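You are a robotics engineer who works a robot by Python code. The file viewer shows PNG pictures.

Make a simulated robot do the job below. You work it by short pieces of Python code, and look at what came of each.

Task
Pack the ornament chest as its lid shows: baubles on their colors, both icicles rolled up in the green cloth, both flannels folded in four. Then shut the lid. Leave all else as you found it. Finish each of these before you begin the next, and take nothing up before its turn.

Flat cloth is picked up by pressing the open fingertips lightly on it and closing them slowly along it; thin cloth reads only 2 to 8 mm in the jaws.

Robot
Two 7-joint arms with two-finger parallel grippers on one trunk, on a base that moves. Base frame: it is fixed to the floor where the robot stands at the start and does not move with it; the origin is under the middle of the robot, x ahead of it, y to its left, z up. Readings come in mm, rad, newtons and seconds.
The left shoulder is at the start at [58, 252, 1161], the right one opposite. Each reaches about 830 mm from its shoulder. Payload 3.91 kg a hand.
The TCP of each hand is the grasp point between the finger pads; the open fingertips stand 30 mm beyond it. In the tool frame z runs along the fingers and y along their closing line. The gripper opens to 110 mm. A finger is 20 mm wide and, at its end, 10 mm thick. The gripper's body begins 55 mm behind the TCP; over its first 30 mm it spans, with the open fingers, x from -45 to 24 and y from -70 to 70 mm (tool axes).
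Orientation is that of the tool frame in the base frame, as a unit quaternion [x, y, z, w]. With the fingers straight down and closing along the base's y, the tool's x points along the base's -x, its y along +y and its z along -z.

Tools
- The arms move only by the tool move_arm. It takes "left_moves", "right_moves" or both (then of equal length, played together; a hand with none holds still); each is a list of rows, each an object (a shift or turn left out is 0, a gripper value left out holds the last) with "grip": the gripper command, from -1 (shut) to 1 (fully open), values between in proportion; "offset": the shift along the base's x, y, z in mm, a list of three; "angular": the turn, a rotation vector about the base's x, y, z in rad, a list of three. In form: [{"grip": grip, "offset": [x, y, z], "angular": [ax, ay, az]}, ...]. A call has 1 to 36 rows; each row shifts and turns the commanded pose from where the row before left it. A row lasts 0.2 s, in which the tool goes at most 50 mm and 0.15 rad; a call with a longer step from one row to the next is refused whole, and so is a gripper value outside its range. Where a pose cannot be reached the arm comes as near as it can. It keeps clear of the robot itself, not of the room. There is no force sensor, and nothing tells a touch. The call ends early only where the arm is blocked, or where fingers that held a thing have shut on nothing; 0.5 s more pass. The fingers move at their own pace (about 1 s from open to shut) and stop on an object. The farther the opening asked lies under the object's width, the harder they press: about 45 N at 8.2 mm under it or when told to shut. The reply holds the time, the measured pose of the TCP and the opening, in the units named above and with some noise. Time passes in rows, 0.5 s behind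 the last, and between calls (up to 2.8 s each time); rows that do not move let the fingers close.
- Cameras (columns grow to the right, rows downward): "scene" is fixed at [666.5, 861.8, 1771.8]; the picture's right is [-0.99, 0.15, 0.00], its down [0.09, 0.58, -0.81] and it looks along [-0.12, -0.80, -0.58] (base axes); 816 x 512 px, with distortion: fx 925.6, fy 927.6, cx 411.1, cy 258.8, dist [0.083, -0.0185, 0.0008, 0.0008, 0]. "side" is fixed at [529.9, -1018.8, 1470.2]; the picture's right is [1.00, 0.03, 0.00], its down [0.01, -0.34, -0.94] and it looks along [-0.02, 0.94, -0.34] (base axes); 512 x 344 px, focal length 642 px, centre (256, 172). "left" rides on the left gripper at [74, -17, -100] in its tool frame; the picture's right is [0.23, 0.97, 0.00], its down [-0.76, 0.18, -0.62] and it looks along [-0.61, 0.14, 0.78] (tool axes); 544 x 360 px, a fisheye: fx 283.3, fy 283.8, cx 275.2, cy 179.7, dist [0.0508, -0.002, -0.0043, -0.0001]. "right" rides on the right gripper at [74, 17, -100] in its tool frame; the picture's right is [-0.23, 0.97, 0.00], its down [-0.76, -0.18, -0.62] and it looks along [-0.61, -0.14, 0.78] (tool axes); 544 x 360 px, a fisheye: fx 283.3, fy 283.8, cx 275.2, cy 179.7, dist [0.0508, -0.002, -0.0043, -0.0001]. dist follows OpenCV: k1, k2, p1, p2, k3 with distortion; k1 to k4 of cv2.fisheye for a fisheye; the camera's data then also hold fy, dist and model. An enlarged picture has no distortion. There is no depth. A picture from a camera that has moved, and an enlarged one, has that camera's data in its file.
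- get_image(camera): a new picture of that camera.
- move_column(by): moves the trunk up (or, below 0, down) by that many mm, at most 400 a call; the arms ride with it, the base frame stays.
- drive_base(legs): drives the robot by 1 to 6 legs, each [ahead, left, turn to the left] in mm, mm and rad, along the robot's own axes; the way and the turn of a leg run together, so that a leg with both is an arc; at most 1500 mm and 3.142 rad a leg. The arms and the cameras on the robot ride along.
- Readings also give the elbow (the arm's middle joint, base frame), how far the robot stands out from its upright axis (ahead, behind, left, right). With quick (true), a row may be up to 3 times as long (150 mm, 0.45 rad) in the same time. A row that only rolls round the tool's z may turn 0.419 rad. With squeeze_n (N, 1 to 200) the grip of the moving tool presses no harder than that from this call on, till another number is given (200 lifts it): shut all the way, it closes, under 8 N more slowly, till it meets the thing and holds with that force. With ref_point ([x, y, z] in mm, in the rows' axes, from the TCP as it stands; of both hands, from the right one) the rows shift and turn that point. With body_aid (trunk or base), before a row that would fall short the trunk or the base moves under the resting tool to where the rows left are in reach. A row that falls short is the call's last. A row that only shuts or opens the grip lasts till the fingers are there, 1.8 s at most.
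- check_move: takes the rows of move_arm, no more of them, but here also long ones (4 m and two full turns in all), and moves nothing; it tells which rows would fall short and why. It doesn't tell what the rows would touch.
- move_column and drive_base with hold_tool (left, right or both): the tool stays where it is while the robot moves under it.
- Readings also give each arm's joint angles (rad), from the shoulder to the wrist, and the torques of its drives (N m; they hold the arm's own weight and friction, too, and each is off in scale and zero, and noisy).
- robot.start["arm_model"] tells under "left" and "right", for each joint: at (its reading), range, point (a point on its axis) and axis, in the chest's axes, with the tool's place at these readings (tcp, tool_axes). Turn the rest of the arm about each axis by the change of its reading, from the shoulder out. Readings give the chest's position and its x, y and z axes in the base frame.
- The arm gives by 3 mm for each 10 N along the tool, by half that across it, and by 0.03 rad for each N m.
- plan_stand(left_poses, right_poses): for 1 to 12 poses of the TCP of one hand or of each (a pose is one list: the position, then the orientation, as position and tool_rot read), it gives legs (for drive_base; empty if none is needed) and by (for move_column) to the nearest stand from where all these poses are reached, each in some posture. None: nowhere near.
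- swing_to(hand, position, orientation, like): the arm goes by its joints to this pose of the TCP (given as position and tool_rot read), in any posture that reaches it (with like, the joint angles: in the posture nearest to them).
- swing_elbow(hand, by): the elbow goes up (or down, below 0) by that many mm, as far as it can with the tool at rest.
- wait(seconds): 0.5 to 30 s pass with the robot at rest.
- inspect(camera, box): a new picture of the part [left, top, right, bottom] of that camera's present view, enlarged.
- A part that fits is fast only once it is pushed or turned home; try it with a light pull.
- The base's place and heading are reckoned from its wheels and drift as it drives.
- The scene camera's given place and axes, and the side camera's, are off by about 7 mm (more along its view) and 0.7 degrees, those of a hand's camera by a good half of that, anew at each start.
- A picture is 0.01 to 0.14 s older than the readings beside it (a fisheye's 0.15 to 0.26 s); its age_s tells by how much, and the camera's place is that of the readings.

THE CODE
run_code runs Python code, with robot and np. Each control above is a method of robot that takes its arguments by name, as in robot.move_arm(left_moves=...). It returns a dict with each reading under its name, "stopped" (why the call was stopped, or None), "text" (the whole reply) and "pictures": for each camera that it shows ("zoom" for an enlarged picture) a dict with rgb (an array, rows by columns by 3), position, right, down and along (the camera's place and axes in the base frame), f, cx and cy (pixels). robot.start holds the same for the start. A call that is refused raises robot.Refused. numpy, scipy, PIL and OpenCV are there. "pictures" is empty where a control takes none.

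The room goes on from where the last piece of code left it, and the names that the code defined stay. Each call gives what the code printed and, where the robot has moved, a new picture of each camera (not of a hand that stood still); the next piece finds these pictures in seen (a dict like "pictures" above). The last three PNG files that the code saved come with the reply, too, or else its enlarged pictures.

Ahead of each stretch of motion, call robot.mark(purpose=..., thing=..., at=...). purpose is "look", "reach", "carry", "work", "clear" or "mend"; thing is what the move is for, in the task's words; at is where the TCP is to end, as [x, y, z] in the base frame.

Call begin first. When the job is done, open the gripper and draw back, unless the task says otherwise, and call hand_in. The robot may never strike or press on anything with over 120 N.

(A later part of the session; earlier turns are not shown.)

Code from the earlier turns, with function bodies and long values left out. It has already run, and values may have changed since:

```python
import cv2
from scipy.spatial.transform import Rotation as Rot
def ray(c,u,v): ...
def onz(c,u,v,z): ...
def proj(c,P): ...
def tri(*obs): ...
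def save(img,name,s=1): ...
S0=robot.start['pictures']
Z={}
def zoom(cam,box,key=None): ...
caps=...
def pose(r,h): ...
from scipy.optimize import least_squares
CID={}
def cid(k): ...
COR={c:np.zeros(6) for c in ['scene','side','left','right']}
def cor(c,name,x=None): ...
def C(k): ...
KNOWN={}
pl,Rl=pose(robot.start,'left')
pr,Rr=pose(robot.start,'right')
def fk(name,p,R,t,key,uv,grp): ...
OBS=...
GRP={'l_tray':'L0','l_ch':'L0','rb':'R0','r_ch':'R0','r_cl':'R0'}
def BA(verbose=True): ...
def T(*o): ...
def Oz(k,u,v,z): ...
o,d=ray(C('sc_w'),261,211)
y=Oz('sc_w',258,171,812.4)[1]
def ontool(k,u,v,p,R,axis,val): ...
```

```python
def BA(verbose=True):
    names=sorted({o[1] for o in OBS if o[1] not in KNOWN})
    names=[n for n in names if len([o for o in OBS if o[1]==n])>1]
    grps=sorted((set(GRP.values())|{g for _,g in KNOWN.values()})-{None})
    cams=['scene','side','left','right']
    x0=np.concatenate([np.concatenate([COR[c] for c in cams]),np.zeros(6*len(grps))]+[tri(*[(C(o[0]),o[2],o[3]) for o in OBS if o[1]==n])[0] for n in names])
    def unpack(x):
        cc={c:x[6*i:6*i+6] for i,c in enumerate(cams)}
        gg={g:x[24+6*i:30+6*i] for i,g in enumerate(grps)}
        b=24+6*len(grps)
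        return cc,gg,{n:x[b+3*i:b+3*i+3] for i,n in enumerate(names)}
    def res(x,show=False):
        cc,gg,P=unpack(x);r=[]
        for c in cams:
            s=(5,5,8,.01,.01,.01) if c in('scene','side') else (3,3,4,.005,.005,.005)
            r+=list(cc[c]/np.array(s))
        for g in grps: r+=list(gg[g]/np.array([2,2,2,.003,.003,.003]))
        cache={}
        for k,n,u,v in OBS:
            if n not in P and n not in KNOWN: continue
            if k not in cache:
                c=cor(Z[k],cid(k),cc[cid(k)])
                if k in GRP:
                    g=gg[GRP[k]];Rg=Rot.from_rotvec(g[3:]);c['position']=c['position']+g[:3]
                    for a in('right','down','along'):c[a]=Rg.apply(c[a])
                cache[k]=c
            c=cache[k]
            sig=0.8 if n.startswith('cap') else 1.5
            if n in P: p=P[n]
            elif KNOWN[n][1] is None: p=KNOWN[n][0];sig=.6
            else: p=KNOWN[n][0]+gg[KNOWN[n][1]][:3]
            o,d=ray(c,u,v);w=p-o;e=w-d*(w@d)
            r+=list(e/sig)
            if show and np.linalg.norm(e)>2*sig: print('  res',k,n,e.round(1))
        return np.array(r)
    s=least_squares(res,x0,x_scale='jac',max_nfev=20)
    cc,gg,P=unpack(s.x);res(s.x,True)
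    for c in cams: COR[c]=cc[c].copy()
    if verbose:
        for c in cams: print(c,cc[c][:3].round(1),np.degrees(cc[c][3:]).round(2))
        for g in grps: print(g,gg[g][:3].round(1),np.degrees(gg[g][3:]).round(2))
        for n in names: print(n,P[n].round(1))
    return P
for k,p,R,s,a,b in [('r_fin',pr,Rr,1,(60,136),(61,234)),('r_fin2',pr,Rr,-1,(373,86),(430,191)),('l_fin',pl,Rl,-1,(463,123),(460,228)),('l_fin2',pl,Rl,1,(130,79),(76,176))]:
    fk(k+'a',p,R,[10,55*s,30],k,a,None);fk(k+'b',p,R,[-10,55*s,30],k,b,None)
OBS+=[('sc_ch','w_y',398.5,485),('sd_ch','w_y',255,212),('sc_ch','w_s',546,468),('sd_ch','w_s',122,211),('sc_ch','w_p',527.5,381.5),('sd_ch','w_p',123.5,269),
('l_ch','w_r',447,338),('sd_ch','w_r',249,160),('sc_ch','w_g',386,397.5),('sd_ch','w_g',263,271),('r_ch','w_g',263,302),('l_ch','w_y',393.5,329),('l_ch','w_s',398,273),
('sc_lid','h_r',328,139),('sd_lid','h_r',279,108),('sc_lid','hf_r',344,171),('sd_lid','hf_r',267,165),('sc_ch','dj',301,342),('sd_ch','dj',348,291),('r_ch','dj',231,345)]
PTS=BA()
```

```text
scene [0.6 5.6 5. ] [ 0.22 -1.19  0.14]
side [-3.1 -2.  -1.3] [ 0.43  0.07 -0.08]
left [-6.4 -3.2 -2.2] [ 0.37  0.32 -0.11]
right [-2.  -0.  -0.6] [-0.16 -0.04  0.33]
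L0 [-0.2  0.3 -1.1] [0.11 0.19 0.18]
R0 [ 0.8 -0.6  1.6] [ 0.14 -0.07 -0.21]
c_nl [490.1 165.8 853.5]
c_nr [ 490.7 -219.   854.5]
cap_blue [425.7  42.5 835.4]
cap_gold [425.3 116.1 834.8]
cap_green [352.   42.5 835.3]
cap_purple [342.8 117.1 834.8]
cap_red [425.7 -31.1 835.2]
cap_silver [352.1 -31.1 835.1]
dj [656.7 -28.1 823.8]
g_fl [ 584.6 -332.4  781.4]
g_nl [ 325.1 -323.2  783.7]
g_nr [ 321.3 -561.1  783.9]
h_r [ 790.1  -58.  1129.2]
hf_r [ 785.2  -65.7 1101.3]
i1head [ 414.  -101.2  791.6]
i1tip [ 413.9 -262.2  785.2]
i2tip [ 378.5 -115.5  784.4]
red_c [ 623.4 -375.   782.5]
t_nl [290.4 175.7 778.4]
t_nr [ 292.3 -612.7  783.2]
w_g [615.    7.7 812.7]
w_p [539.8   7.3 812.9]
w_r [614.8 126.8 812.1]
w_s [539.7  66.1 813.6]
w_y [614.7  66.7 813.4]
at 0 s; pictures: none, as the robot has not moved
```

```python
from scipy.spatial.transform import Slerp
LAST=dict(robot.start)
def upd(r):
    for k,v in r.items():
        if k!='pictures': LAST[k]=v
    return r
def cur(h): return pose(LAST,h)
DOWN=Rot.from_quat([0,1,0,0])
def ori(yaw=0,tx=0,ty=0):
    # yaw about z first, then lean about base x and base y (deg); ty>0: top of the hand leans to +x ; tx>0: top leans to -y
    return Rot.from_rotvec(np.radians([tx,ty,0]))*Rot.from_rotvec([0,0,np.radians(yaw)])*DOWN
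def G(gap): return float(np.clip(gap/55-1,-1,1))
GAP={'left':110.,'right':110.}
def W(p,R=None,g=None,v=45,r=0,w=.14): return dict(p=np.array(p,float),R=R,g=g,v=v,r=r,w=w)
def dense(h,wps,start=None):
    p0,R0=start or cur(h)
    P=[p0];Rs=[R0];Gs=[GAP[h]];V=[None];Rr=[0];Wm=[None]
    for w in wps:
        P.append(w['p']);Rs.append(w['R'] if w['R'] is not None else Rs[-1]);Gs.append(w['g'] if w['g'] is not None else Gs[-1]);V.append(w['v']);Rr.append(w['r']);Wm.append(w['w'])
    n=len(P)-1;M=40
    s=np.linspace(0,n,n*M+1);P=np.array(P)
    X=np.stack([np.interp(s,np.arange(n+1),P[:,i]) for i in range(3)],1)
    for i in range(1,n):
        if Rr[i]>0:
            la=np.linalg.norm(P[i]-P[i-1]);lb=np.linalg.norm(P[i+1]-P[i])
            if min(la,lb)<1e-3: continue
            fa=min(Rr[i]/la,.5 if i>1 and Rr[i-1]>0 else .95);fb=min(Rr[i]/lb,.5 if i<n-1 and Rr[i+1]>0 else .95)
            A=P[i]+(P[i-1]-P[i])*fa;B=P[i]+(P[i+1]-P[i])*fb
            m=(s>=i-fa)&(s<=i+fb)
            t=np.where(s[m]<i,(s[m]-(i-fa))/fa*.5,.5+(s[m]-i)/fb*.5)[:,None]
            X[m]=(1-t)**2*A+2*t*(1-t)*P[i]+t**2*B
    Q=Slerp(np.arange(n+1),Rot.concatenate(Rs))(s);g=np.interp(s,np.arange(n+1),Gs)
    seg=np.minimum(np.floor((s[1:]+s[:-1])/2).astype(int)+1,n)
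    v=np.array([V[i] for i in seg]);wm=np.array([Wm[i] for i in seg])
    dt=np.maximum(np.maximum(np.linalg.norm(np.diff(X,axis=0),axis=1)/v,(Q[1:]*Q[:-1].inv()).magnitude()/wm),np.abs(np.diff(g))/30)+1e-7
    return np.concatenate([[0],np.cumsum(dt)]),X,Q,g,s
def timing(Tt,ease):
    if ease and Tt>2.5:
        N=int(np.ceil(Tt+1));w=np.ones(N);w[0]=w[-1]=.5
    else:
        N=max(1,int(np.ceil(Tt-1e-3)));w=np.ones(N)
    return np.concatenate([[0],np.cumsum(w)])/w.sum()
def mkrows(X,Q,g):
    return [dict(offset=(X[i+1]-X[i]).round(2).tolist(),angular=(Q[i+1]*Q[i].inv()).as_rotvec().round(5).tolist(),grip=round(G(g[i+1]),4)) for i in range(len(X)-1)]
def plan(ease=True,**hands):
    D={h:dense(h,w) for h,w in hands.items() if w}
    out={}
    same=len(D)==2 and len(set(len(d[0]) for d in D.values()))==1
    if same:
        dt=np.maximum(*[np.diff(d[0]) for d in D.values()]);t=np.concatenate([[0],np.cumsum(dt)])
        D={h:(t,)+d[1:] for h,d in D.items()}
    fr=timing(max(d[0][-1] for d in D.values()),ease)
    for h,(t,X,Q,g,s) in D.items():
        tt=np.clip(fr*t[-1],0,t[-1])
        out[h+'_moves']=mkrows(np.stack([np.interp(tt,t,X[:,i]) for i in range(3)],1),Slerp(t,Q)(tt),np.interp(tt,t,g))
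    return out
def report(r):
    s='t=%.1f stopped=%s'%(r['clock'],r['stopped'])
    for h in('left','right'):
        p,R=pose(r,h);s+=' | %s %s z%s gap %.1f'%(h[0],p.round(1).tolist(),R.apply([0,0,1]).round(2).tolist(),r[h+'_finger_gap'])
    print(s)
def send(rows,**kw):
    n=len(next(iter(rows.values())))
    for i in range(0,n,36):
        r=upd(robot.move_arm(**{k:v[i:i+36] for k,v in rows.items()},**kw))
        for k,v in rows.items(): GAP[k.split('_')[0]]=55*(v[min(i+35,n-1)].get('grip',G(GAP[k.split('_')[0]]))+1)
        report(r)
        if r['stopped']: print(r['text']);raise RuntimeError('stopped')
    return r
def go(left=None,right=None,ease=True,**kw): return send(plan(ease,left=left,right=right),**kw)
def chk(left=None,right=None):
    rows=plan(left=left,right=right);print(len(next(iter(rows.values()))),'rows',robot.check_move(**{k:v[:36] for k,v in rows.items()})['text'])
def grip(left=None,right=None,**kw):
    return send({h+'_moves':[dict(grip=G(g))] for h,g in(('left',left),('right',right)) if g is not None},**kw)
NPIC=[0]
def snap(cam,key,box=None):
    z=(robot.get_image(camera=cam)['pictures'][cam] if box is None else robot.inspect(camera=cam,box=box)['pictures']['zoom'])
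    Z[key]=z;CID[key]=cam;return z
def overlay(key,pts,name,s=1,col=(255,0,255)):
    im=cv2.resize(np.ascontiguousarray(Z[key]['rgb']).astype(np.uint8),None,fx=s,fy=s,interpolation=cv2.INTER_CUBIC)
    for u,v in proj(C(key),pts):
        if abs(u)<5000 and abs(v)<5000: cv2.circle(im,(int(round((u+.5)*s-.5)),int(round((v+.5)*s-.5))),2,col,-1)
    save(im,name)
RB=ori(-90)
chk(left=[W([425,116,960],RB,64,r=40),W([425,116,832]),W([425,116,920],r=50),W([615,67,920],r=50),W([615,67,847])])
```

```text
23 rows every row is in reach
at 0 s; pictures: scene, side
```

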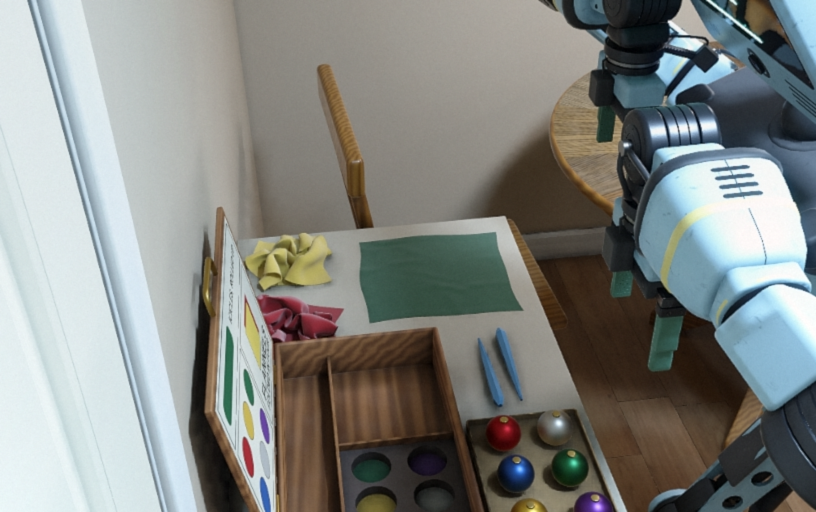

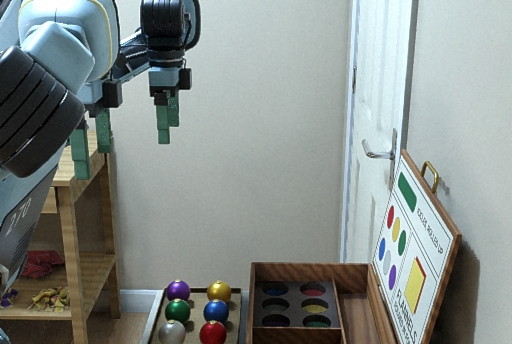

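```python
robot.mark(purpose='reach',thing='gold bauble',at=[425,116,832])
go(left=[W([425,116,960],RB,64,r=40),W([425,116,895])])
snap('left','l_1');
BALL={k:np.array([*PTS['cap_'+k][:2],808.5]) for k in caps}
WELL=dict(purple=(539.8,7.4),silver=(539.8,66.6),blue=(539.8,125.8),green=(614.8,7.5),gold=(614.8,66.7),red=(614.8,125.9))
pts=[PTS['cap_'+k] for k in caps]+[[x+27*np.cos(a),y+27*np.sin(a),813] for x,y in WELL.values() for a in np.arange(0,6.28,.5)]
overlay('l_1',pts,'o1.png',2)
```

```text
t=3.4 stopped=None | l [424.5, 116.3, 894.4] z[-0.0, 0.0, -1.0] gap 64.1 | r [267.7, -133.7, 1195.5] z[-0.0, -0.0, -1.0] gap 110.2
at 3 s; pictures: scene, left, side, o1.png
```

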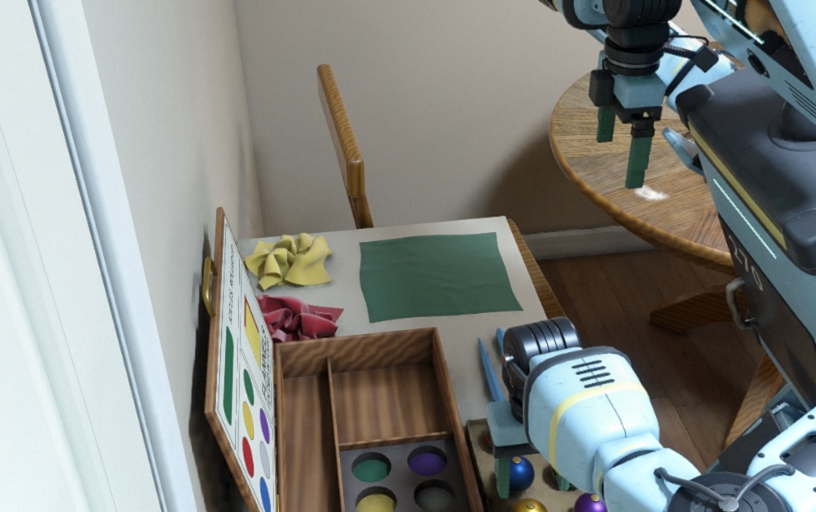

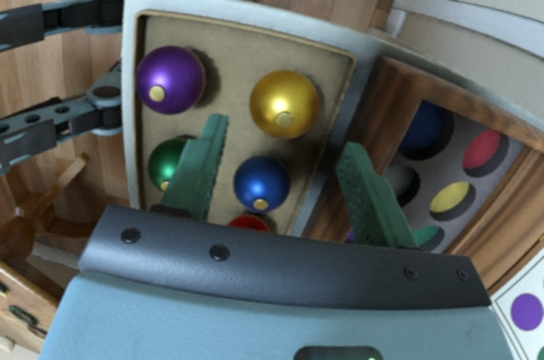

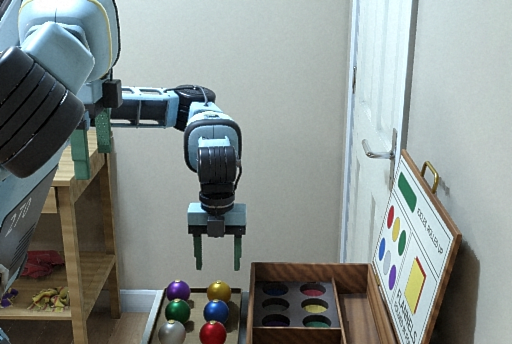

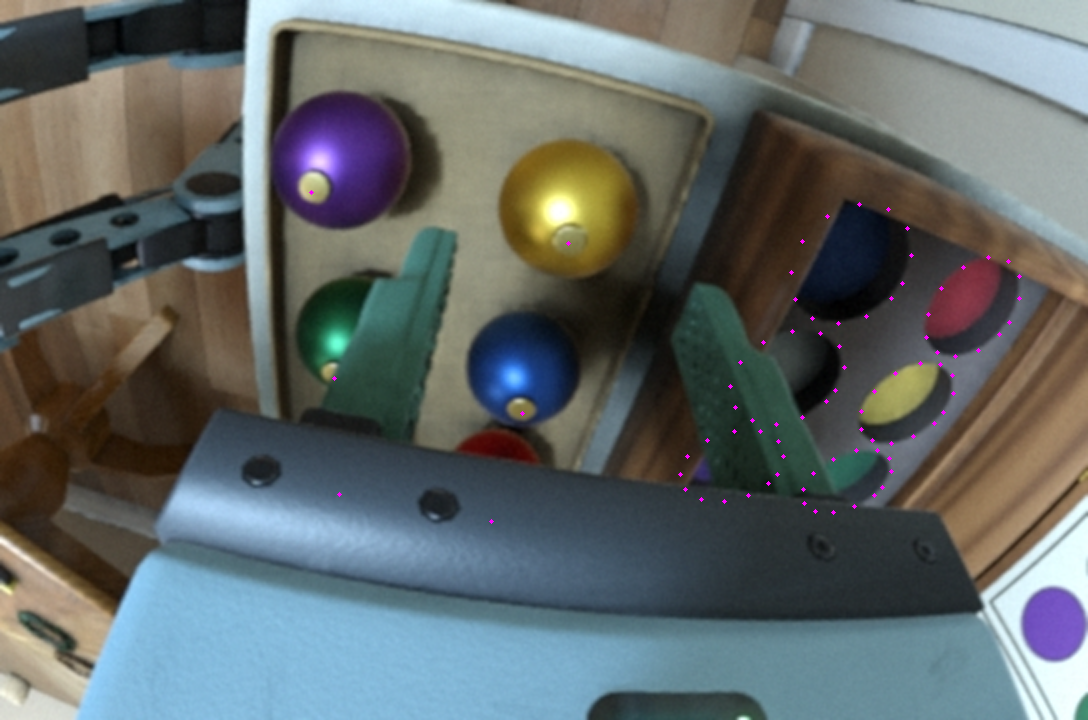

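```python
snap('side','sd_1',[170,220,270,300]);snap('scene','sc_1',[470,430,600,512])
p,R=cur('left')
for k in ['sd_1','sc_1']:
    overlay(k,[p+R.apply([x,s*y,30]) for x in(-10,10) for s in(-1,1) for y in (32,42)],k+'.png',1)
```

```text
at 3 s; pictures: sd_1.png, sc_1.png
```

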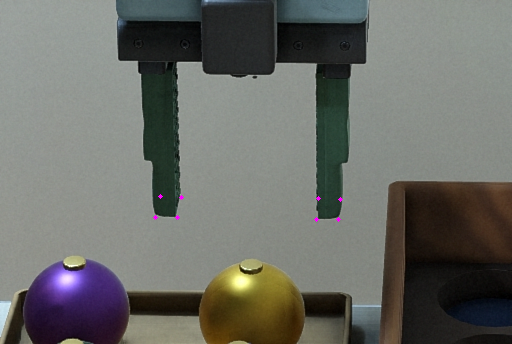

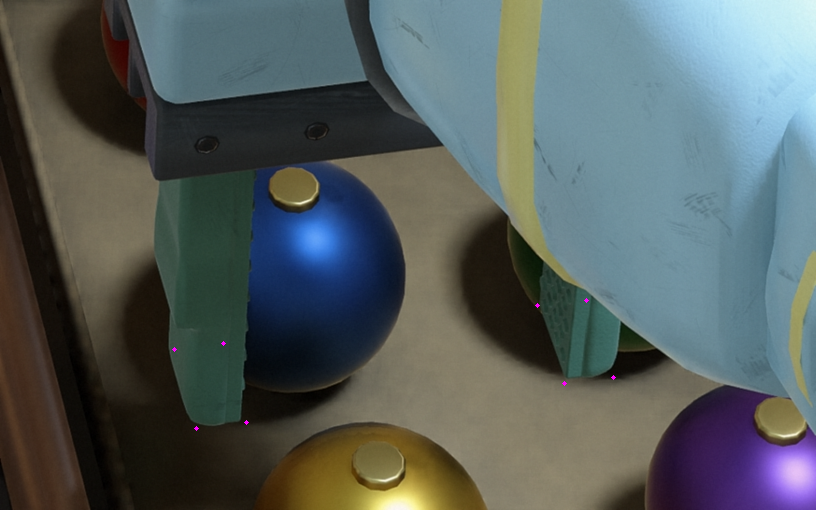

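```python
go(left=[W([425.3,116.8,831.5],RB,v=35)])
grip(left=0,squeeze_n=8)
assert 44<LAST['left_finger_gap']<53
robot.mark(purpose='carry',thing='gold bauble to the yellow well',at=[614.3,67,847])
go(left=[W([428,116,935],r=55),W([614.3,67.2,935],r=55),W([614.3,67.2,866],v=35)])
snap('side','sd_2',[250,235,370,330]);snap('left','l_2')
```

```text
t=4.3 stopped=None | l [425.1, 116.5, 831.5] z[0.0, -0.01, -1.0] gap 64.1 | r [267.6, -133.6, 1195.7] z[0.0, -0.0, -1.0] gap 110.2
t=5.6 stopped=None | l [425.5, 116.9, 831.4] z[-0.0, -0.0, -1.0] gap 48.6 | r [267.7, -133.7, 1195.5] z[-0.0, -0.0, -1.0] gap 110.2
t=7.9 stopped=None | l [614.3, 66.6, 866.6] z[-0.0, -0.0, -1.0] gap 48.6 | r [267.6, -133.7, 1195.7] z[0.0, -0.0, -1.0] gap 110.2
at 8 s; pictures: scene, left, side, 037_zoom.png
```

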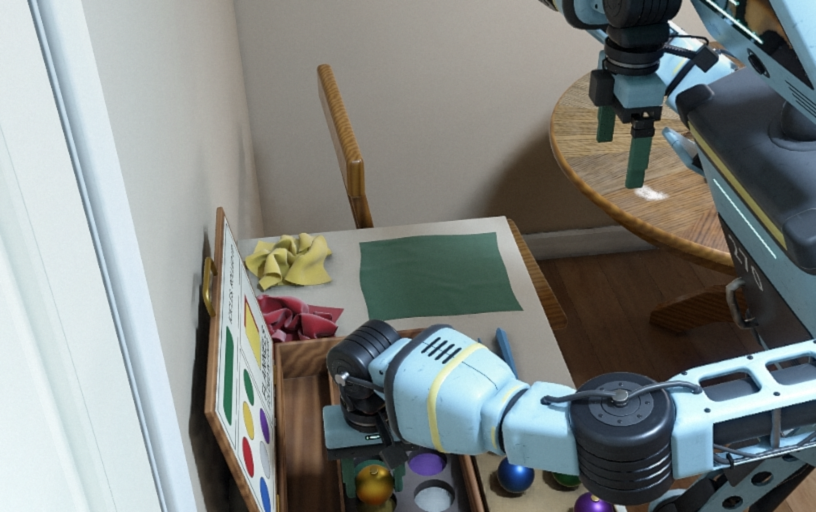

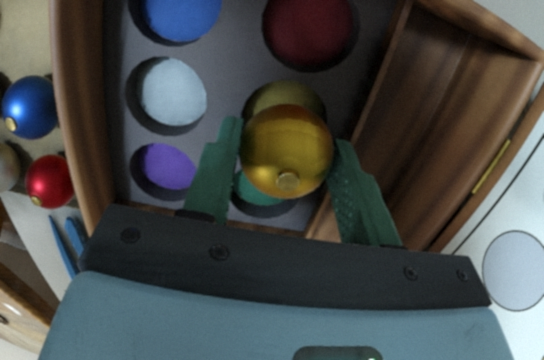

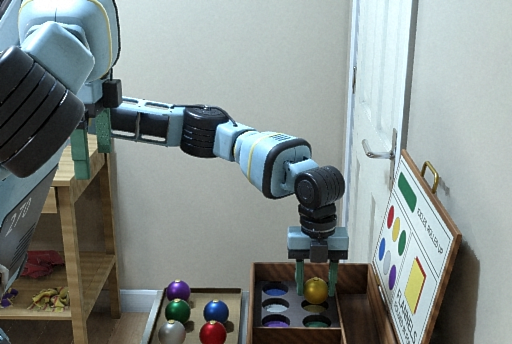

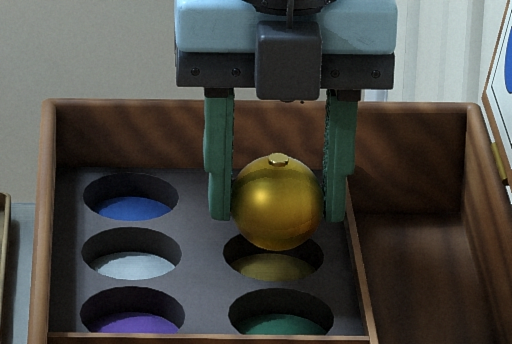

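```python
snap('scene','sc_2',[330,440,470,512])
print(T(('l_2',287,151),('sd_2',277,202)))
p,R=cur('left')
pts=[[x+27*np.cos(a),y+27*np.sin(a),813] for x,y in WELL.values() for a in np.arange(0,6.28,.5)]+[p+R.apply([x,s*y,30]) for x in(-10,10) for s in(-1,1) for y in (24.5,)]
overlay('l_2',pts,'o1.png',2);overlay('sd_2',pts,'o2.png',2);overlay('sc_2',pts,'o3.png',1)
```

```text
(array([615.5,  68.2, 844.6]), [0.4, 0.4])
at 8 s; pictures: o1.png, o2.png, o3.png
```

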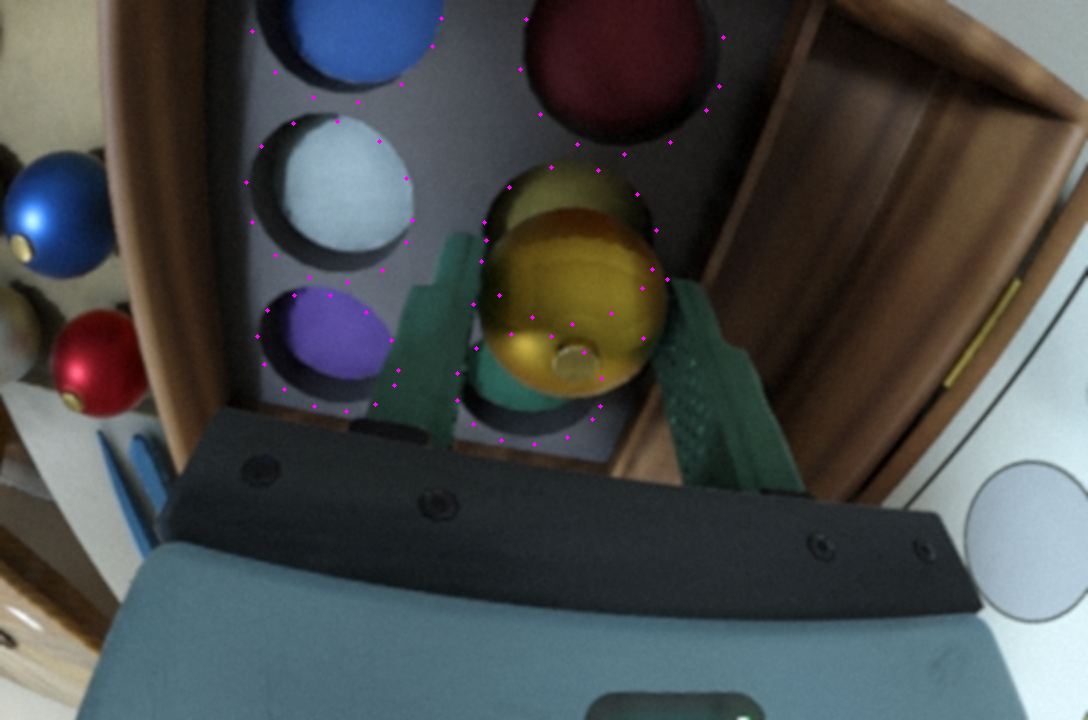

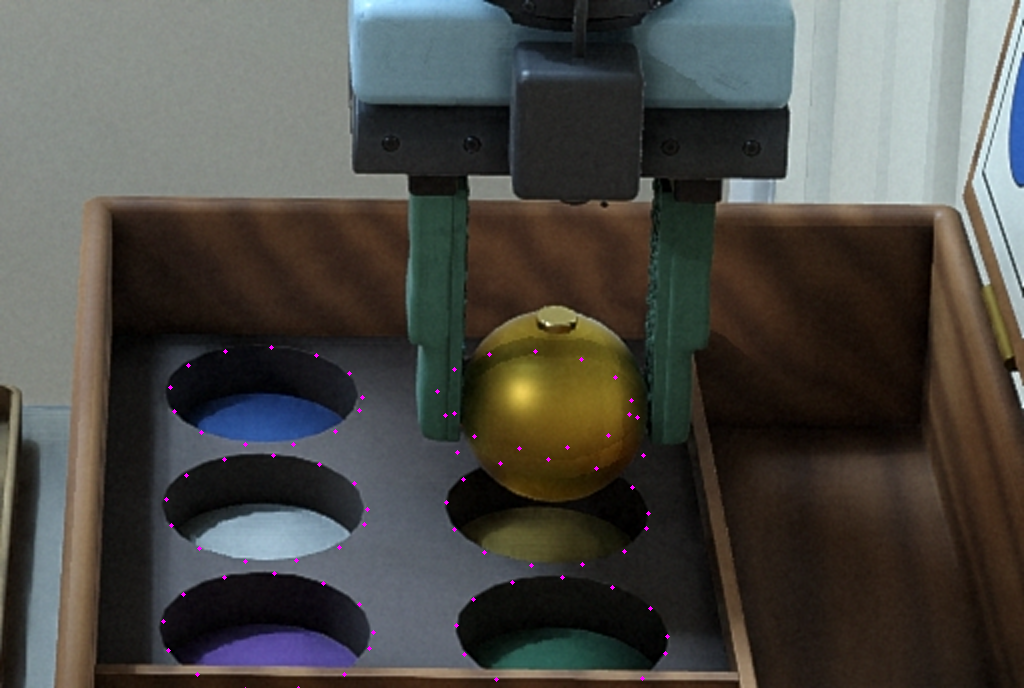

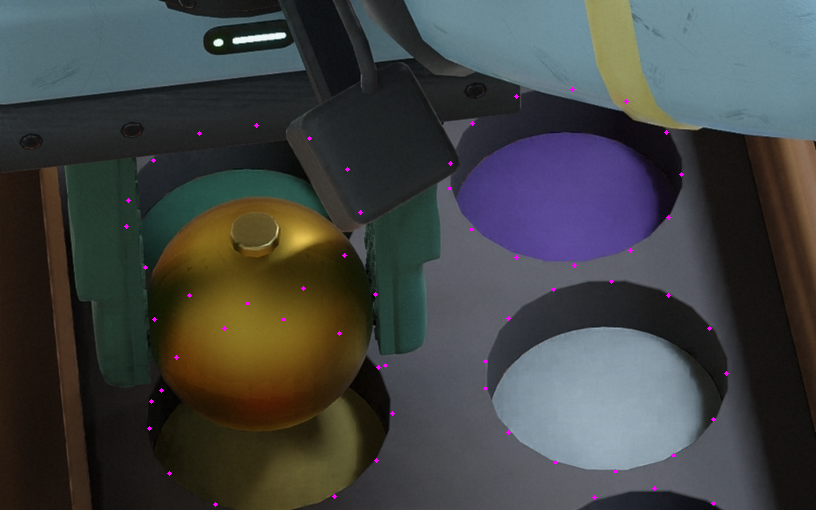

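```python
go(left=[W([613.6,67,845.5],RB,v=15)])
robot.mark(purpose='clear',thing='gold bauble',at=[613.6,67,900])
grip(left=55)
def fetch(k,R):
    b=BALL[k]+[0,.7,0];t=b+R.apply([0,0,-23]);p,_=cur('left')
    robot.mark(purpose='reach',thing=k+' bauble',at=t.round().tolist())
    go(left=[W([p[0],p[1],875],v=30),W([p[0],p[1],915],r=30),W([t[0],t[1],915],R,64,r=35),W(t,v=35)])
    grip(left=0,squeeze_n=8)
    assert 44<LAST['left_finger_gap']<53
def put(k,R,dx=-1.2,dz=0):
    c=np.array([WELL[k][0]+dx,WELL[k][1]+.3,822.5+dz]);t=c+R.apply([0,0,-23]);p,_=cur('left')
    robot.mark(purpose='carry',thing=k+' bauble to its well',at=t.round().tolist())
    go(left=[W([p[0]+2,p[1],935],r=50),W([t[0],t[1],935],R,r=45),W(t+[0,0,20],v=35),W(t,v=15)])
    robot.mark(purpose='clear',thing=k+' bauble',at=(t+[0,0,60]).round().tolist())
    grip(left=55)
fetch('red',RB);put('red',RB)
```

```text
t=8.6 stopped=None | l [613.2, 67.1, 845.3] z[0.01, -0.0, -1.0] gap 48.6 | r [267.7, -133.7, 1195.6] z[-0.0, -0.0, -1.0] gap 110.2
t=9.2 stopped=None | l [613.2, 67.2, 845.2] z[0.01, -0.0, -1.0] gap 54.7 | r [267.7, -133.7, 1195.5] z[0.0, -0.0, -1.0] gap 110.2
t=11.7 stopped=None | l [425.8, -30.7, 832.1] z[-0.0, -0.0, -1.0] gap 64.8 | r [267.7, -133.7, 1195.7] z[0.0, -0.0, -1.0] gap 110.2
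t=13.0 stopped=None | l [425.6, -30.7, 831.8] z[-0.0, -0.0, -1.0] gap 49.0 | r [267.7, -133.7, 1195.5] z[-0.0, -0.0, -1.0] gap 110.2
t=15.7 stopped=None | l [614.6, 126.9, 845.3] z[-0.0, 0.0, -1.0] gap 49.0 | r [267.8, -133.7, 1195.6] z[0.0, -0.0, -1.0] gap 110.2
t=16.3 stopped=None | l [614.5, 126.8, 845.5] z[-0.0, 0.0, -1.0] gap 54.7 | r [267.7, -133.7, 1195.5] z[0.0, -0.0, -1.0] gap 110.2
at 16 s; pictures: scene, left, side
```

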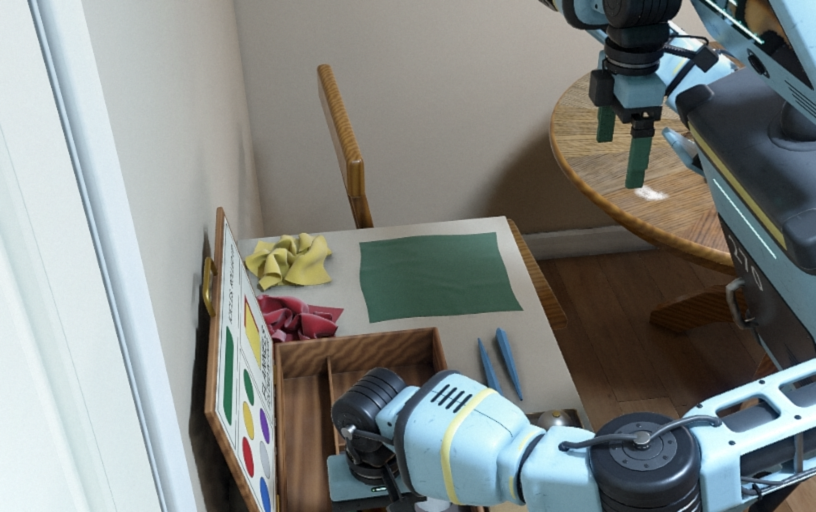

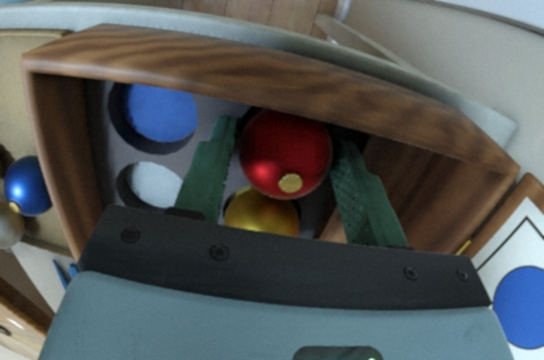

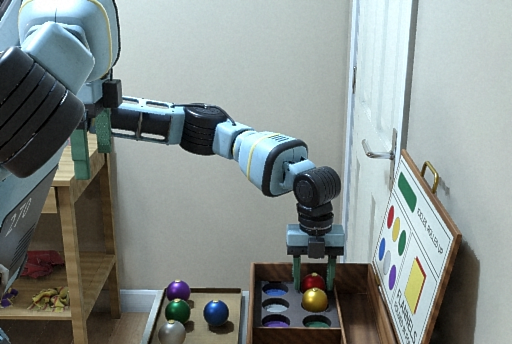

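```python
fetch('green',RB);put('green',RB)
RT=ori(-90,ty=7)
fetch('blue',RT);put('blue',RT,dx=0.3,dz=3)
snap('side','sd_2',[240,235,370,335]);
```

```text
t=19.0 stopped=None | l [352.1, 42.7, 831.2] z[0.0, 0.0, -1.0] gap 63.7 | r [267.7, -133.7, 1195.6] z[0.0, -0.0, -1.0] gap 110.2
t=20.3 stopped=None | l [351.8, 42.6, 831.1] z[0.0, -0.0, -1.0] gap 49.0 | r [267.7, -133.7, 1195.5] z[-0.0, -0.0, -1.0] gap 110.2
t=23.2 stopped=None | l [613.3, 8.0, 846.0] z[-0.0, -0.0, -1.0] gap 49.0 | r [267.7, -133.6, 1195.5] z[0.0, -0.0, -1.0] gap 110.2
t=23.7 stopped=None | l [613.3, 7.8, 846.0] z[-0.0, -0.0, -1.0] gap 55.1 | r [267.7, -133.7, 1195.5] z[-0.0, -0.0, -1.0] gap 110.2
t=25.9 stopped=None | l [428.6, 43.6, 830.6] z[-0.12, 0.0, -0.99] gap 64.1 | r [267.6, -133.6, 1195.7] z[0.0, -0.0, -1.0] gap 110.2
t=27.8 stopped=None | l [428.4, 43.3, 831.6] z[-0.12, 0.0, -0.99] gap 49.0 | r [267.5, -133.7, 1195.5] z[0.0, -0.0, -1.0] gap 110.2
t=30.0 stopped=None | l [542.8, 126.0, 847.8] z[-0.12, 0.01, -0.99] gap 49.0 | r [267.8, -133.7, 1195.7] z[0.0, -0.0, -1.0] gap 110.2
t=30.6 stopped=None | l [542.6, 126.1, 847.6] z[-0.12, -0.0, -0.99] gap 54.7 | r [267.7, -133.7, 1195.5] z[-0.0, -0.0, -1.0] gap 110.2
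at 31 s; pictures: scene, left, side, 056_zoom.png
```

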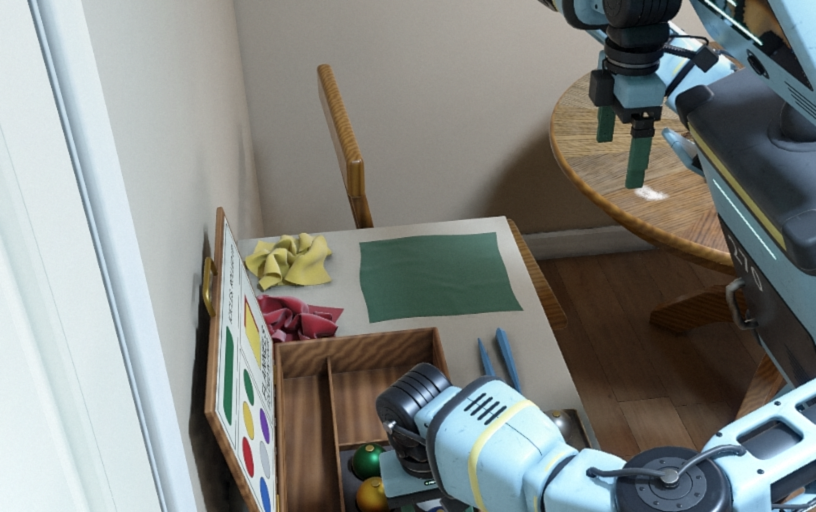

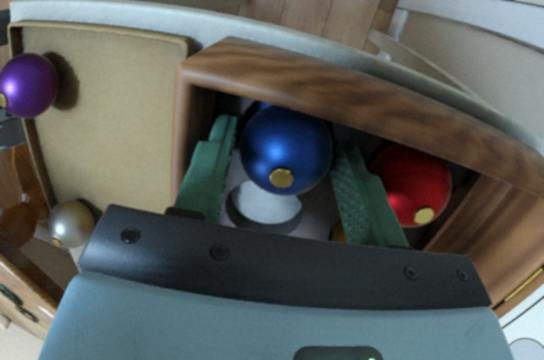

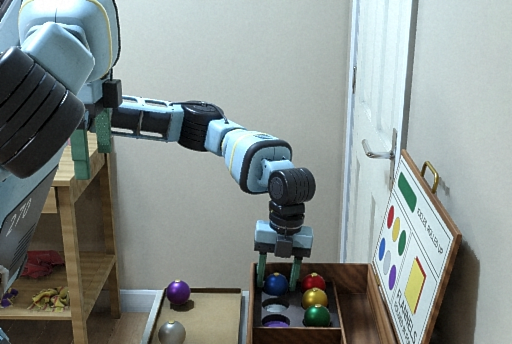

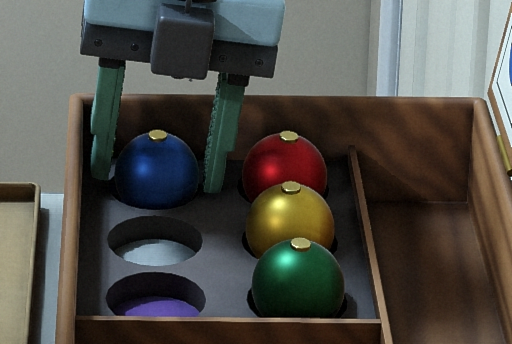

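```python
snap('side','sd_3',[135,265,255,344]);snap('left','l_3',[0,30,200,270])
overlay('sd_3',[BALL['silver'],BALL['purple'],PTS['cap_silver'],PTS['cap_purple']],'o1.png',2)
overlay('l_3',[BALL['silver'],BALL['purple'],PTS['cap_silver'],PTS['cap_purple']],'o2.png',1.5)
```

```text
at 31 s; pictures: o1.png, o2.png
```

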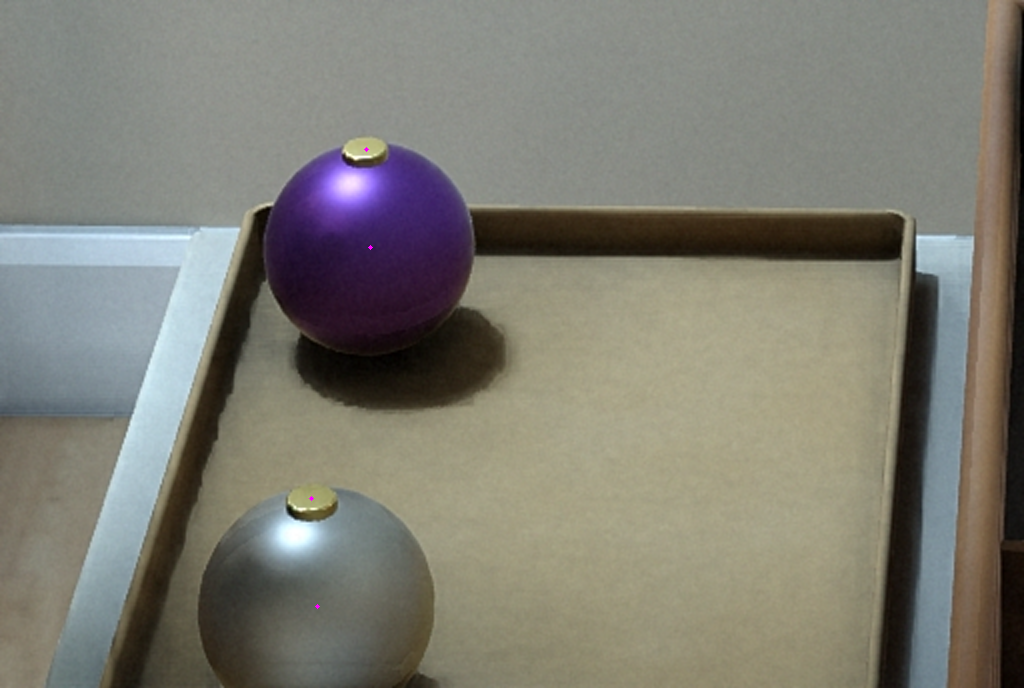

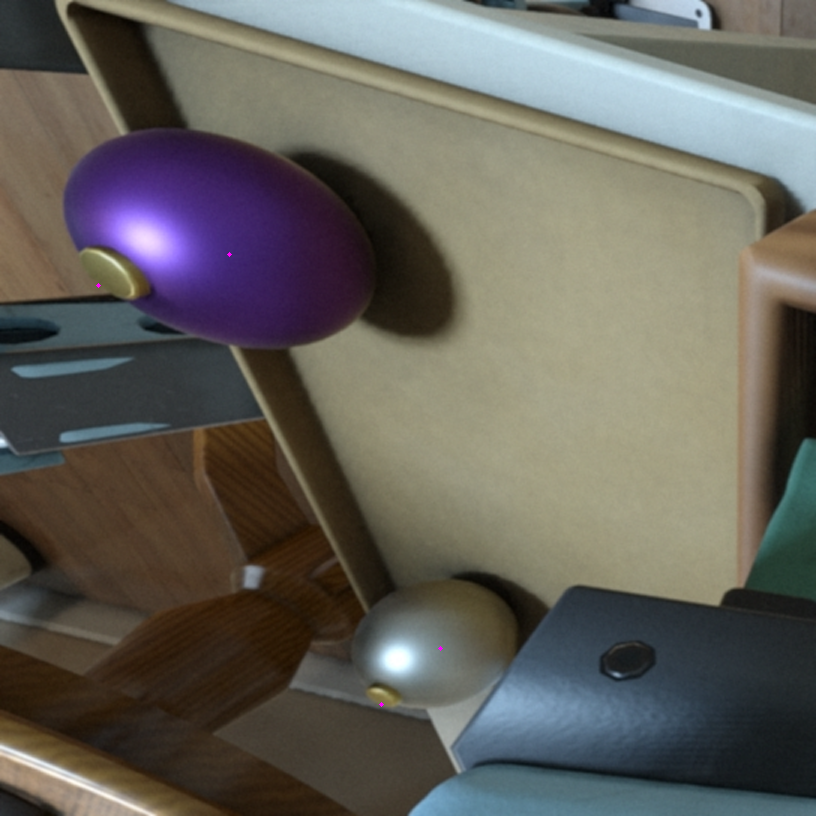

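```python
rim=T(('sd_tray',124,105),('l_tray',484,182));print(rim)
assert rim[0][2]<801
fetch('silver',RT);put('silver',RT,dx=0.3,dz=3)
fetch('purple',RT);put('purple',RT,dx=0.3,dz=3)
snap('side','sd_2',[240,235,370,335]);
```

```text
(array([308.5, 157. , 795.3]), [1.6, 1.6])
t=33.2 stopped=None | l [354.9, -30.4, 831.0] z[-0.12, 0.0, -0.99] gap 63.7 | r [267.7, -133.6, 1195.6] z[0.0, -0.0, -1.0] gap 110.2
t=34.6 stopped=None | l [354.8, -30.6, 831.1] z[-0.12, 0.0, -0.99] gap 48.6 | r [267.7, -133.7, 1195.5] z[-0.0, -0.0, -1.0] gap 110.2
t=37.2 stopped=None | l [543.4, 67.1, 849.1] z[-0.12, -0.01, -0.99] gap 48.6 | r [267.7, -133.6, 1195.6] z[0.0, -0.0, -1.0] gap 110.2
t=37.8 stopped=None | l [543.4, 67.0, 848.9] z[-0.12, 0.0, -0.99] gap 54.7 | r [267.7, -133.7, 1195.5] z[-0.0, -0.0, -1.0] gap 110.2
t=40.2 stopped=None | l [345.0, 118.5, 831.1] z[-0.12, -0.01, -0.99] gap 64.8 | r [267.7, -133.7, 1195.6] z[0.0, -0.0, -1.0] gap 110.2
t=41.8 stopped=None | l [345.2, 118.5, 831.1] z[-0.13, -0.01, -0.99] gap 49.0 | r [267.7, -133.7, 1195.6] z[0.0, -0.0, -1.0] gap 110.2
t=44.4 stopped=None | l [543.9, 7.3, 848.6] z[-0.12, 0.0, -0.99] gap 49.0 | r [267.7, -133.7, 1195.6] z[0.0, -0.0, -1.0] gap 110.2
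t=44.9 stopped=None | l [543.9, 7.3, 848.5] z[-0.12, 0.0, -0.99] gap 54.7 | r [267.7, -133.7, 1195.5] z[-0.0, -0.0, -1.0] gap 110.2
at 45 s; pictures: scene, left, side, 068_zoom.png
```

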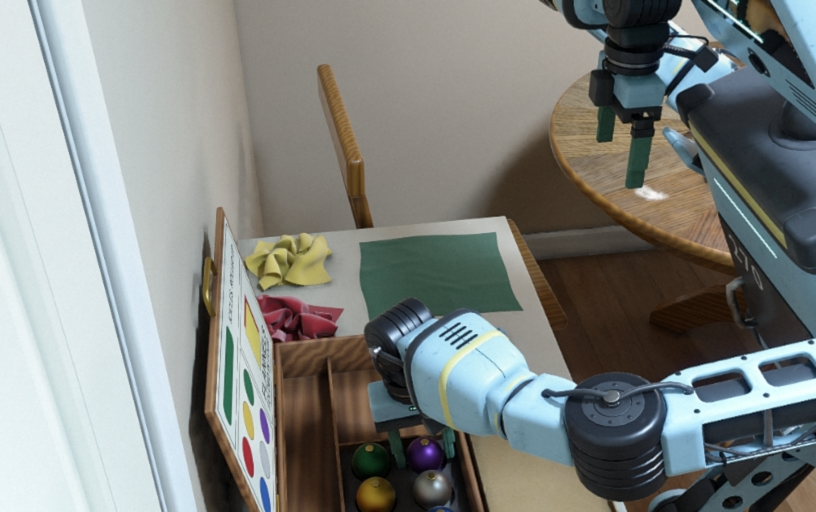

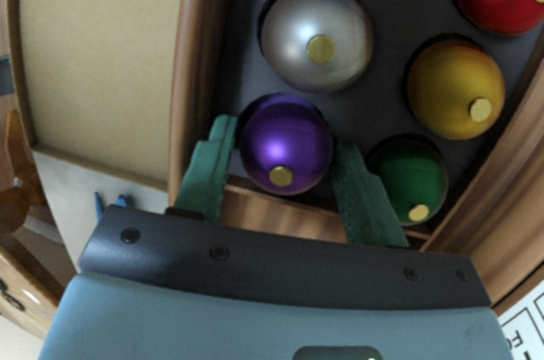

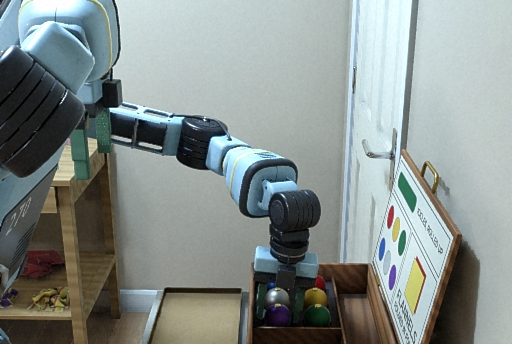

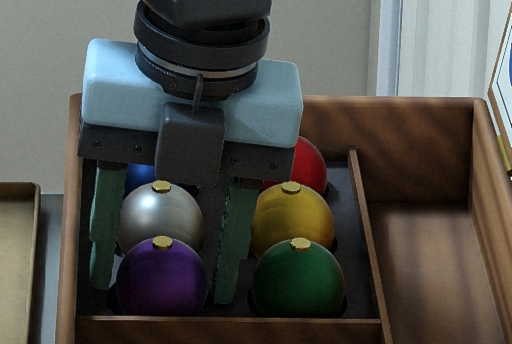

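```python
snap('scene','sc_a');snap('right','r_a')
Z['sc_0']=S0['scene'];Z['r_0']=S0['right'];Z['l_0']=S0['left']
for z in (430,460): print('seat corner',z,Oz('sc_a',566,322,z),Oz('sc_a',510,220,z))
print('chair back',T(('sc_0',353,162),('r_0',108,247)),T(('sc_0',324,68),('r_0',24,250)))
for z in (720,760): print('round',z,[Oz('sc_a',*uv,z).tolist() for uv in [(551,130),(565,175),(610,215),(670,248),(735,272),(585,78)]])
print('foot',Oz('sc_a',652,322,0),Oz('sc_a',726,447,0),'wall',Oz('sc_a',560,258,0))
zoom('scene',[520,200,816,512],'sc_base')
save(Z['r_a']['rgb'],'o1.png',2)
print(LAST['stands out'],LAST['robot x, y, heading'])
```

```text
seat corner 430 [ 118.  -695.1  430. ] [  148.5 -1123.7   430. ]
seat corner 460 [ 130.3 -660.2  460. ] [  160.1 -1079.1   460. ]
chair back (array([ 581.1, -614.3,  933.3]), [3.7, 3.7]) (array([  606. , -1077.3,   902.1]), [7.2, 7.2])
round 720 [[78.0, -1059.3, 720.0], [101.8, -849.6, 720.0], [54.8, -678.0, 720.0], [-22.4, -545.7, 720.0], [-111.8, -452.3, 720.0], [-83.4, -1326.0, 720.0]]
round 760 [[100.5, -985.8, 760.0], [123.4, -784.1, 760.0], [78.3, -619.0, 760.0], [3.9, -491.9, 760.0], [-82.0, -402.0, 760.0], [-54.7, -1242.2, 760.0]]
foot [ -307.9 -1158.9    -0. ] [-317.9 -661.1    0. ] wall [ -128.1 -1516.7     0. ]
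sc_base (510, 816, 3) 1526.3 135.4 96.6
[620.0, 280.0, 320.0, 500.0] [0.3, -0.1, 0.002]
at 45 s; pictures: o1.png
```

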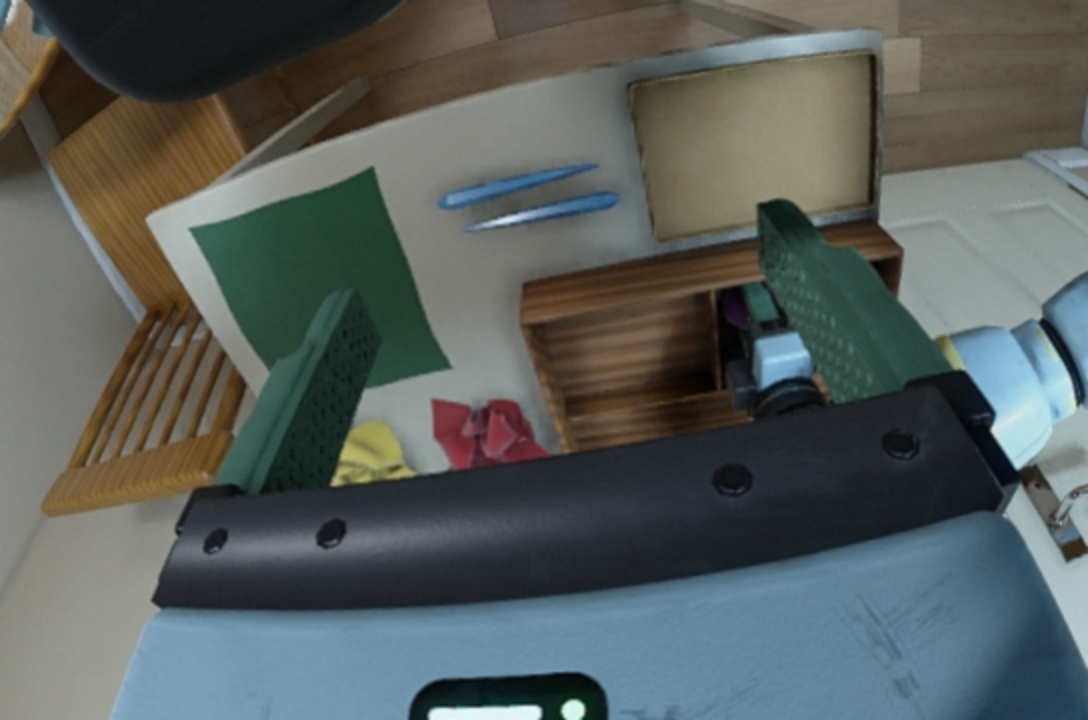

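```python
save(Z['sc_base']['rgb'],'o1.png',1.3)
zoom('right',[0,0,140,140],'r_rt');save(Z['r_rt']['rgb'],'o2.png',1.3)
save(Z['l_1']['rgb'][:, :200],'o3.png',2.5)
```

```text
r_rt (544, 544, 3) 474.5 787.4 564.1
at 45 s; pictures: o1.png, o2.png, o3.png
```

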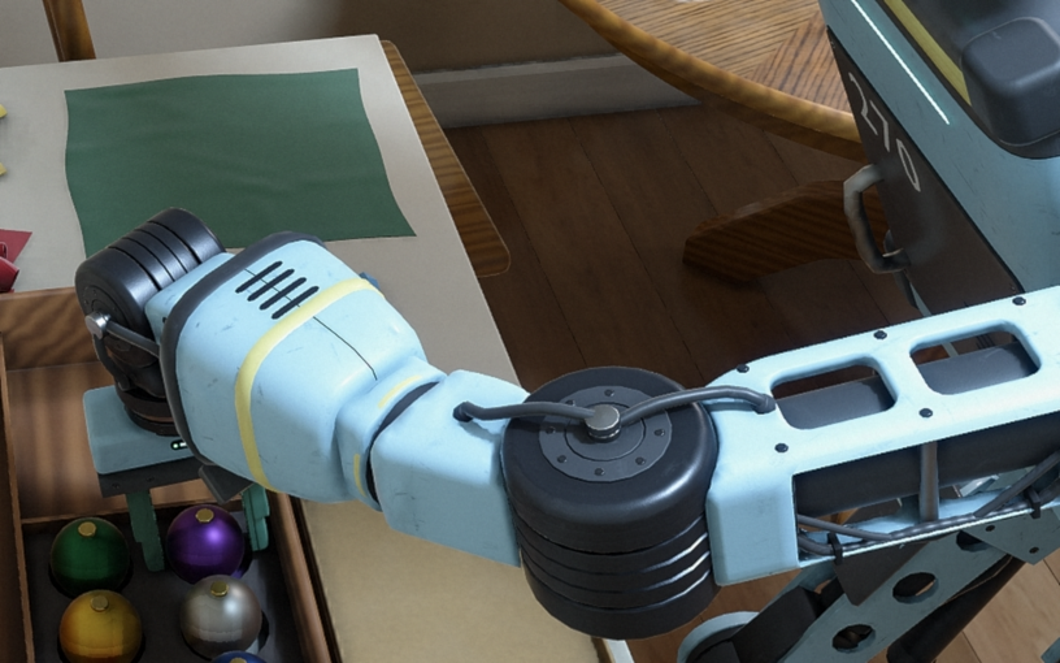

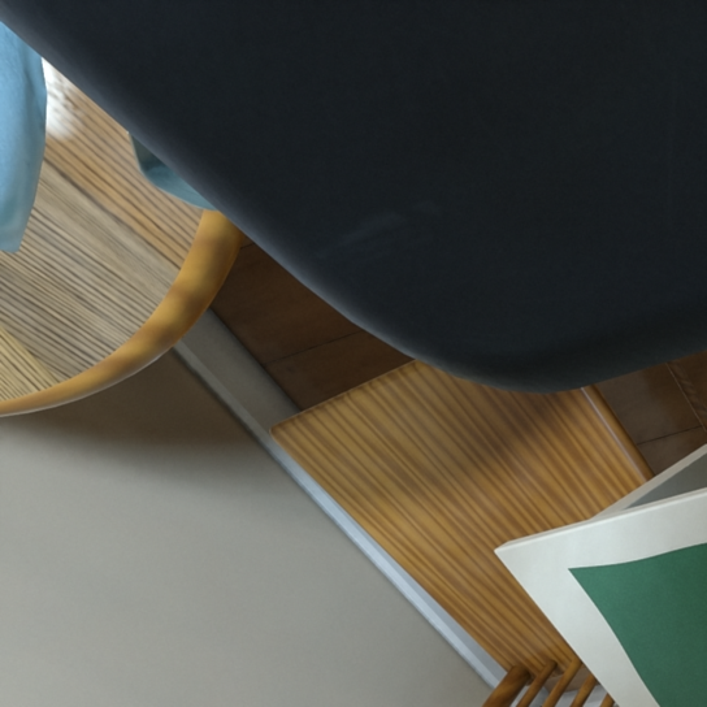

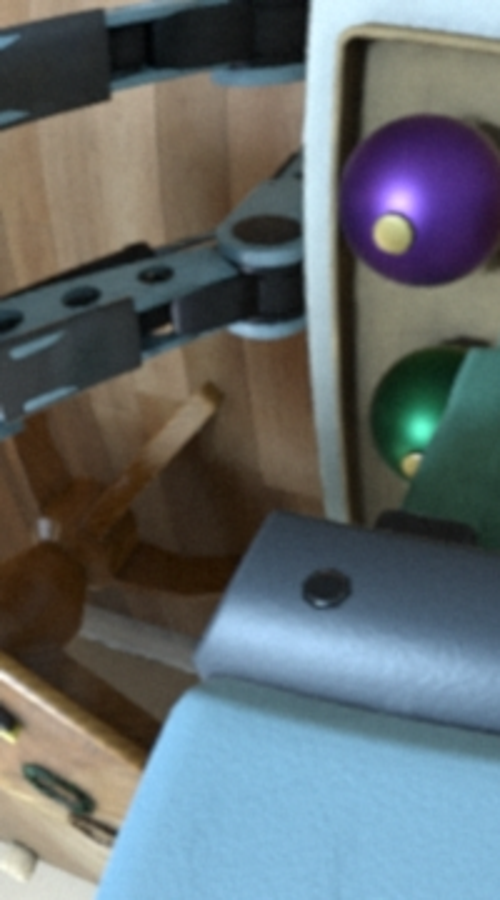

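```python
sc=[(555,128),(560,158),(575,183),(612,210),(670,242),(735,263),(562,98),(587,78)]
rt=[(204,212),(190,248),(165,300),(130,340),(60,385),(5,402)]
def circ(P):
    A=np.c_[2*P,np.ones(len(P))];s=np.linalg.lstsq(A,(P**2).sum(1),rcond=None)[0];r=np.sqrt(s[2]+s[:2]@s[:2]);return s[:2].round(),round(r),np.round(np.std(np.linalg.norm(P-s[:2],axis=1)),1)
for z in (600,650,700,730,760,800):
    P=np.array([Oz('sc_a',*uv,z)[:2] for uv in sc]+[Oz('r_rt',u/1.3,v/1.3,z)[:2] for u,v in rt])
    print(z,circ(P))
q=ori(-90).as_quat().tolist();q2=ori(90).as_quat().tolist()
print(robot.plan_stand(left_poses=[[330,-364,810]+q,[590,-330,810]+q],right_poses=[[330,-524,810]+q2,[590,-540,810]+q2,[700,-500,830]+q2])['text'])
print(robot.plan_stand(left_poses=[[330,-364,810]+q],right_poses=[[330,-524,810]+q2])['text'])
print('knee', T(('l_1',103,93),('sc_a',680,505)))
print('pelvis handle',ray(C('sc_a'),735,300))
```

```text
600 (array([ -453., -1103.]), 522, np.float64(25.4))
650 (array([ -453., -1026.]), 532, np.float64(15.1))
700 (array([-450., -949.]), 541, np.float64(6.0))
730 (array([-445., -901.]), 544, np.float64(3.8))
760 (array([-434., -854.]), 542, np.float64(7.6))
800 (array([-407., -788.]), 529, np.float64(14.8))
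legs: [[150.0, -150.0, 0.0], [0.0, 0.0, -0.262]]
by: 0.0
legs: [[0.0, -225.0, 0.0]]
by: 0.0
knee (array([173.1,   8.9, 643.8]), [17.4, 17.4])
pelvis handle (array([ 665.82303732,  861.07287489, 1764.30390306]), array([-0.41753765, -0.69344847, -0.58718952]))
at 45 s; pictures: scene, side
```

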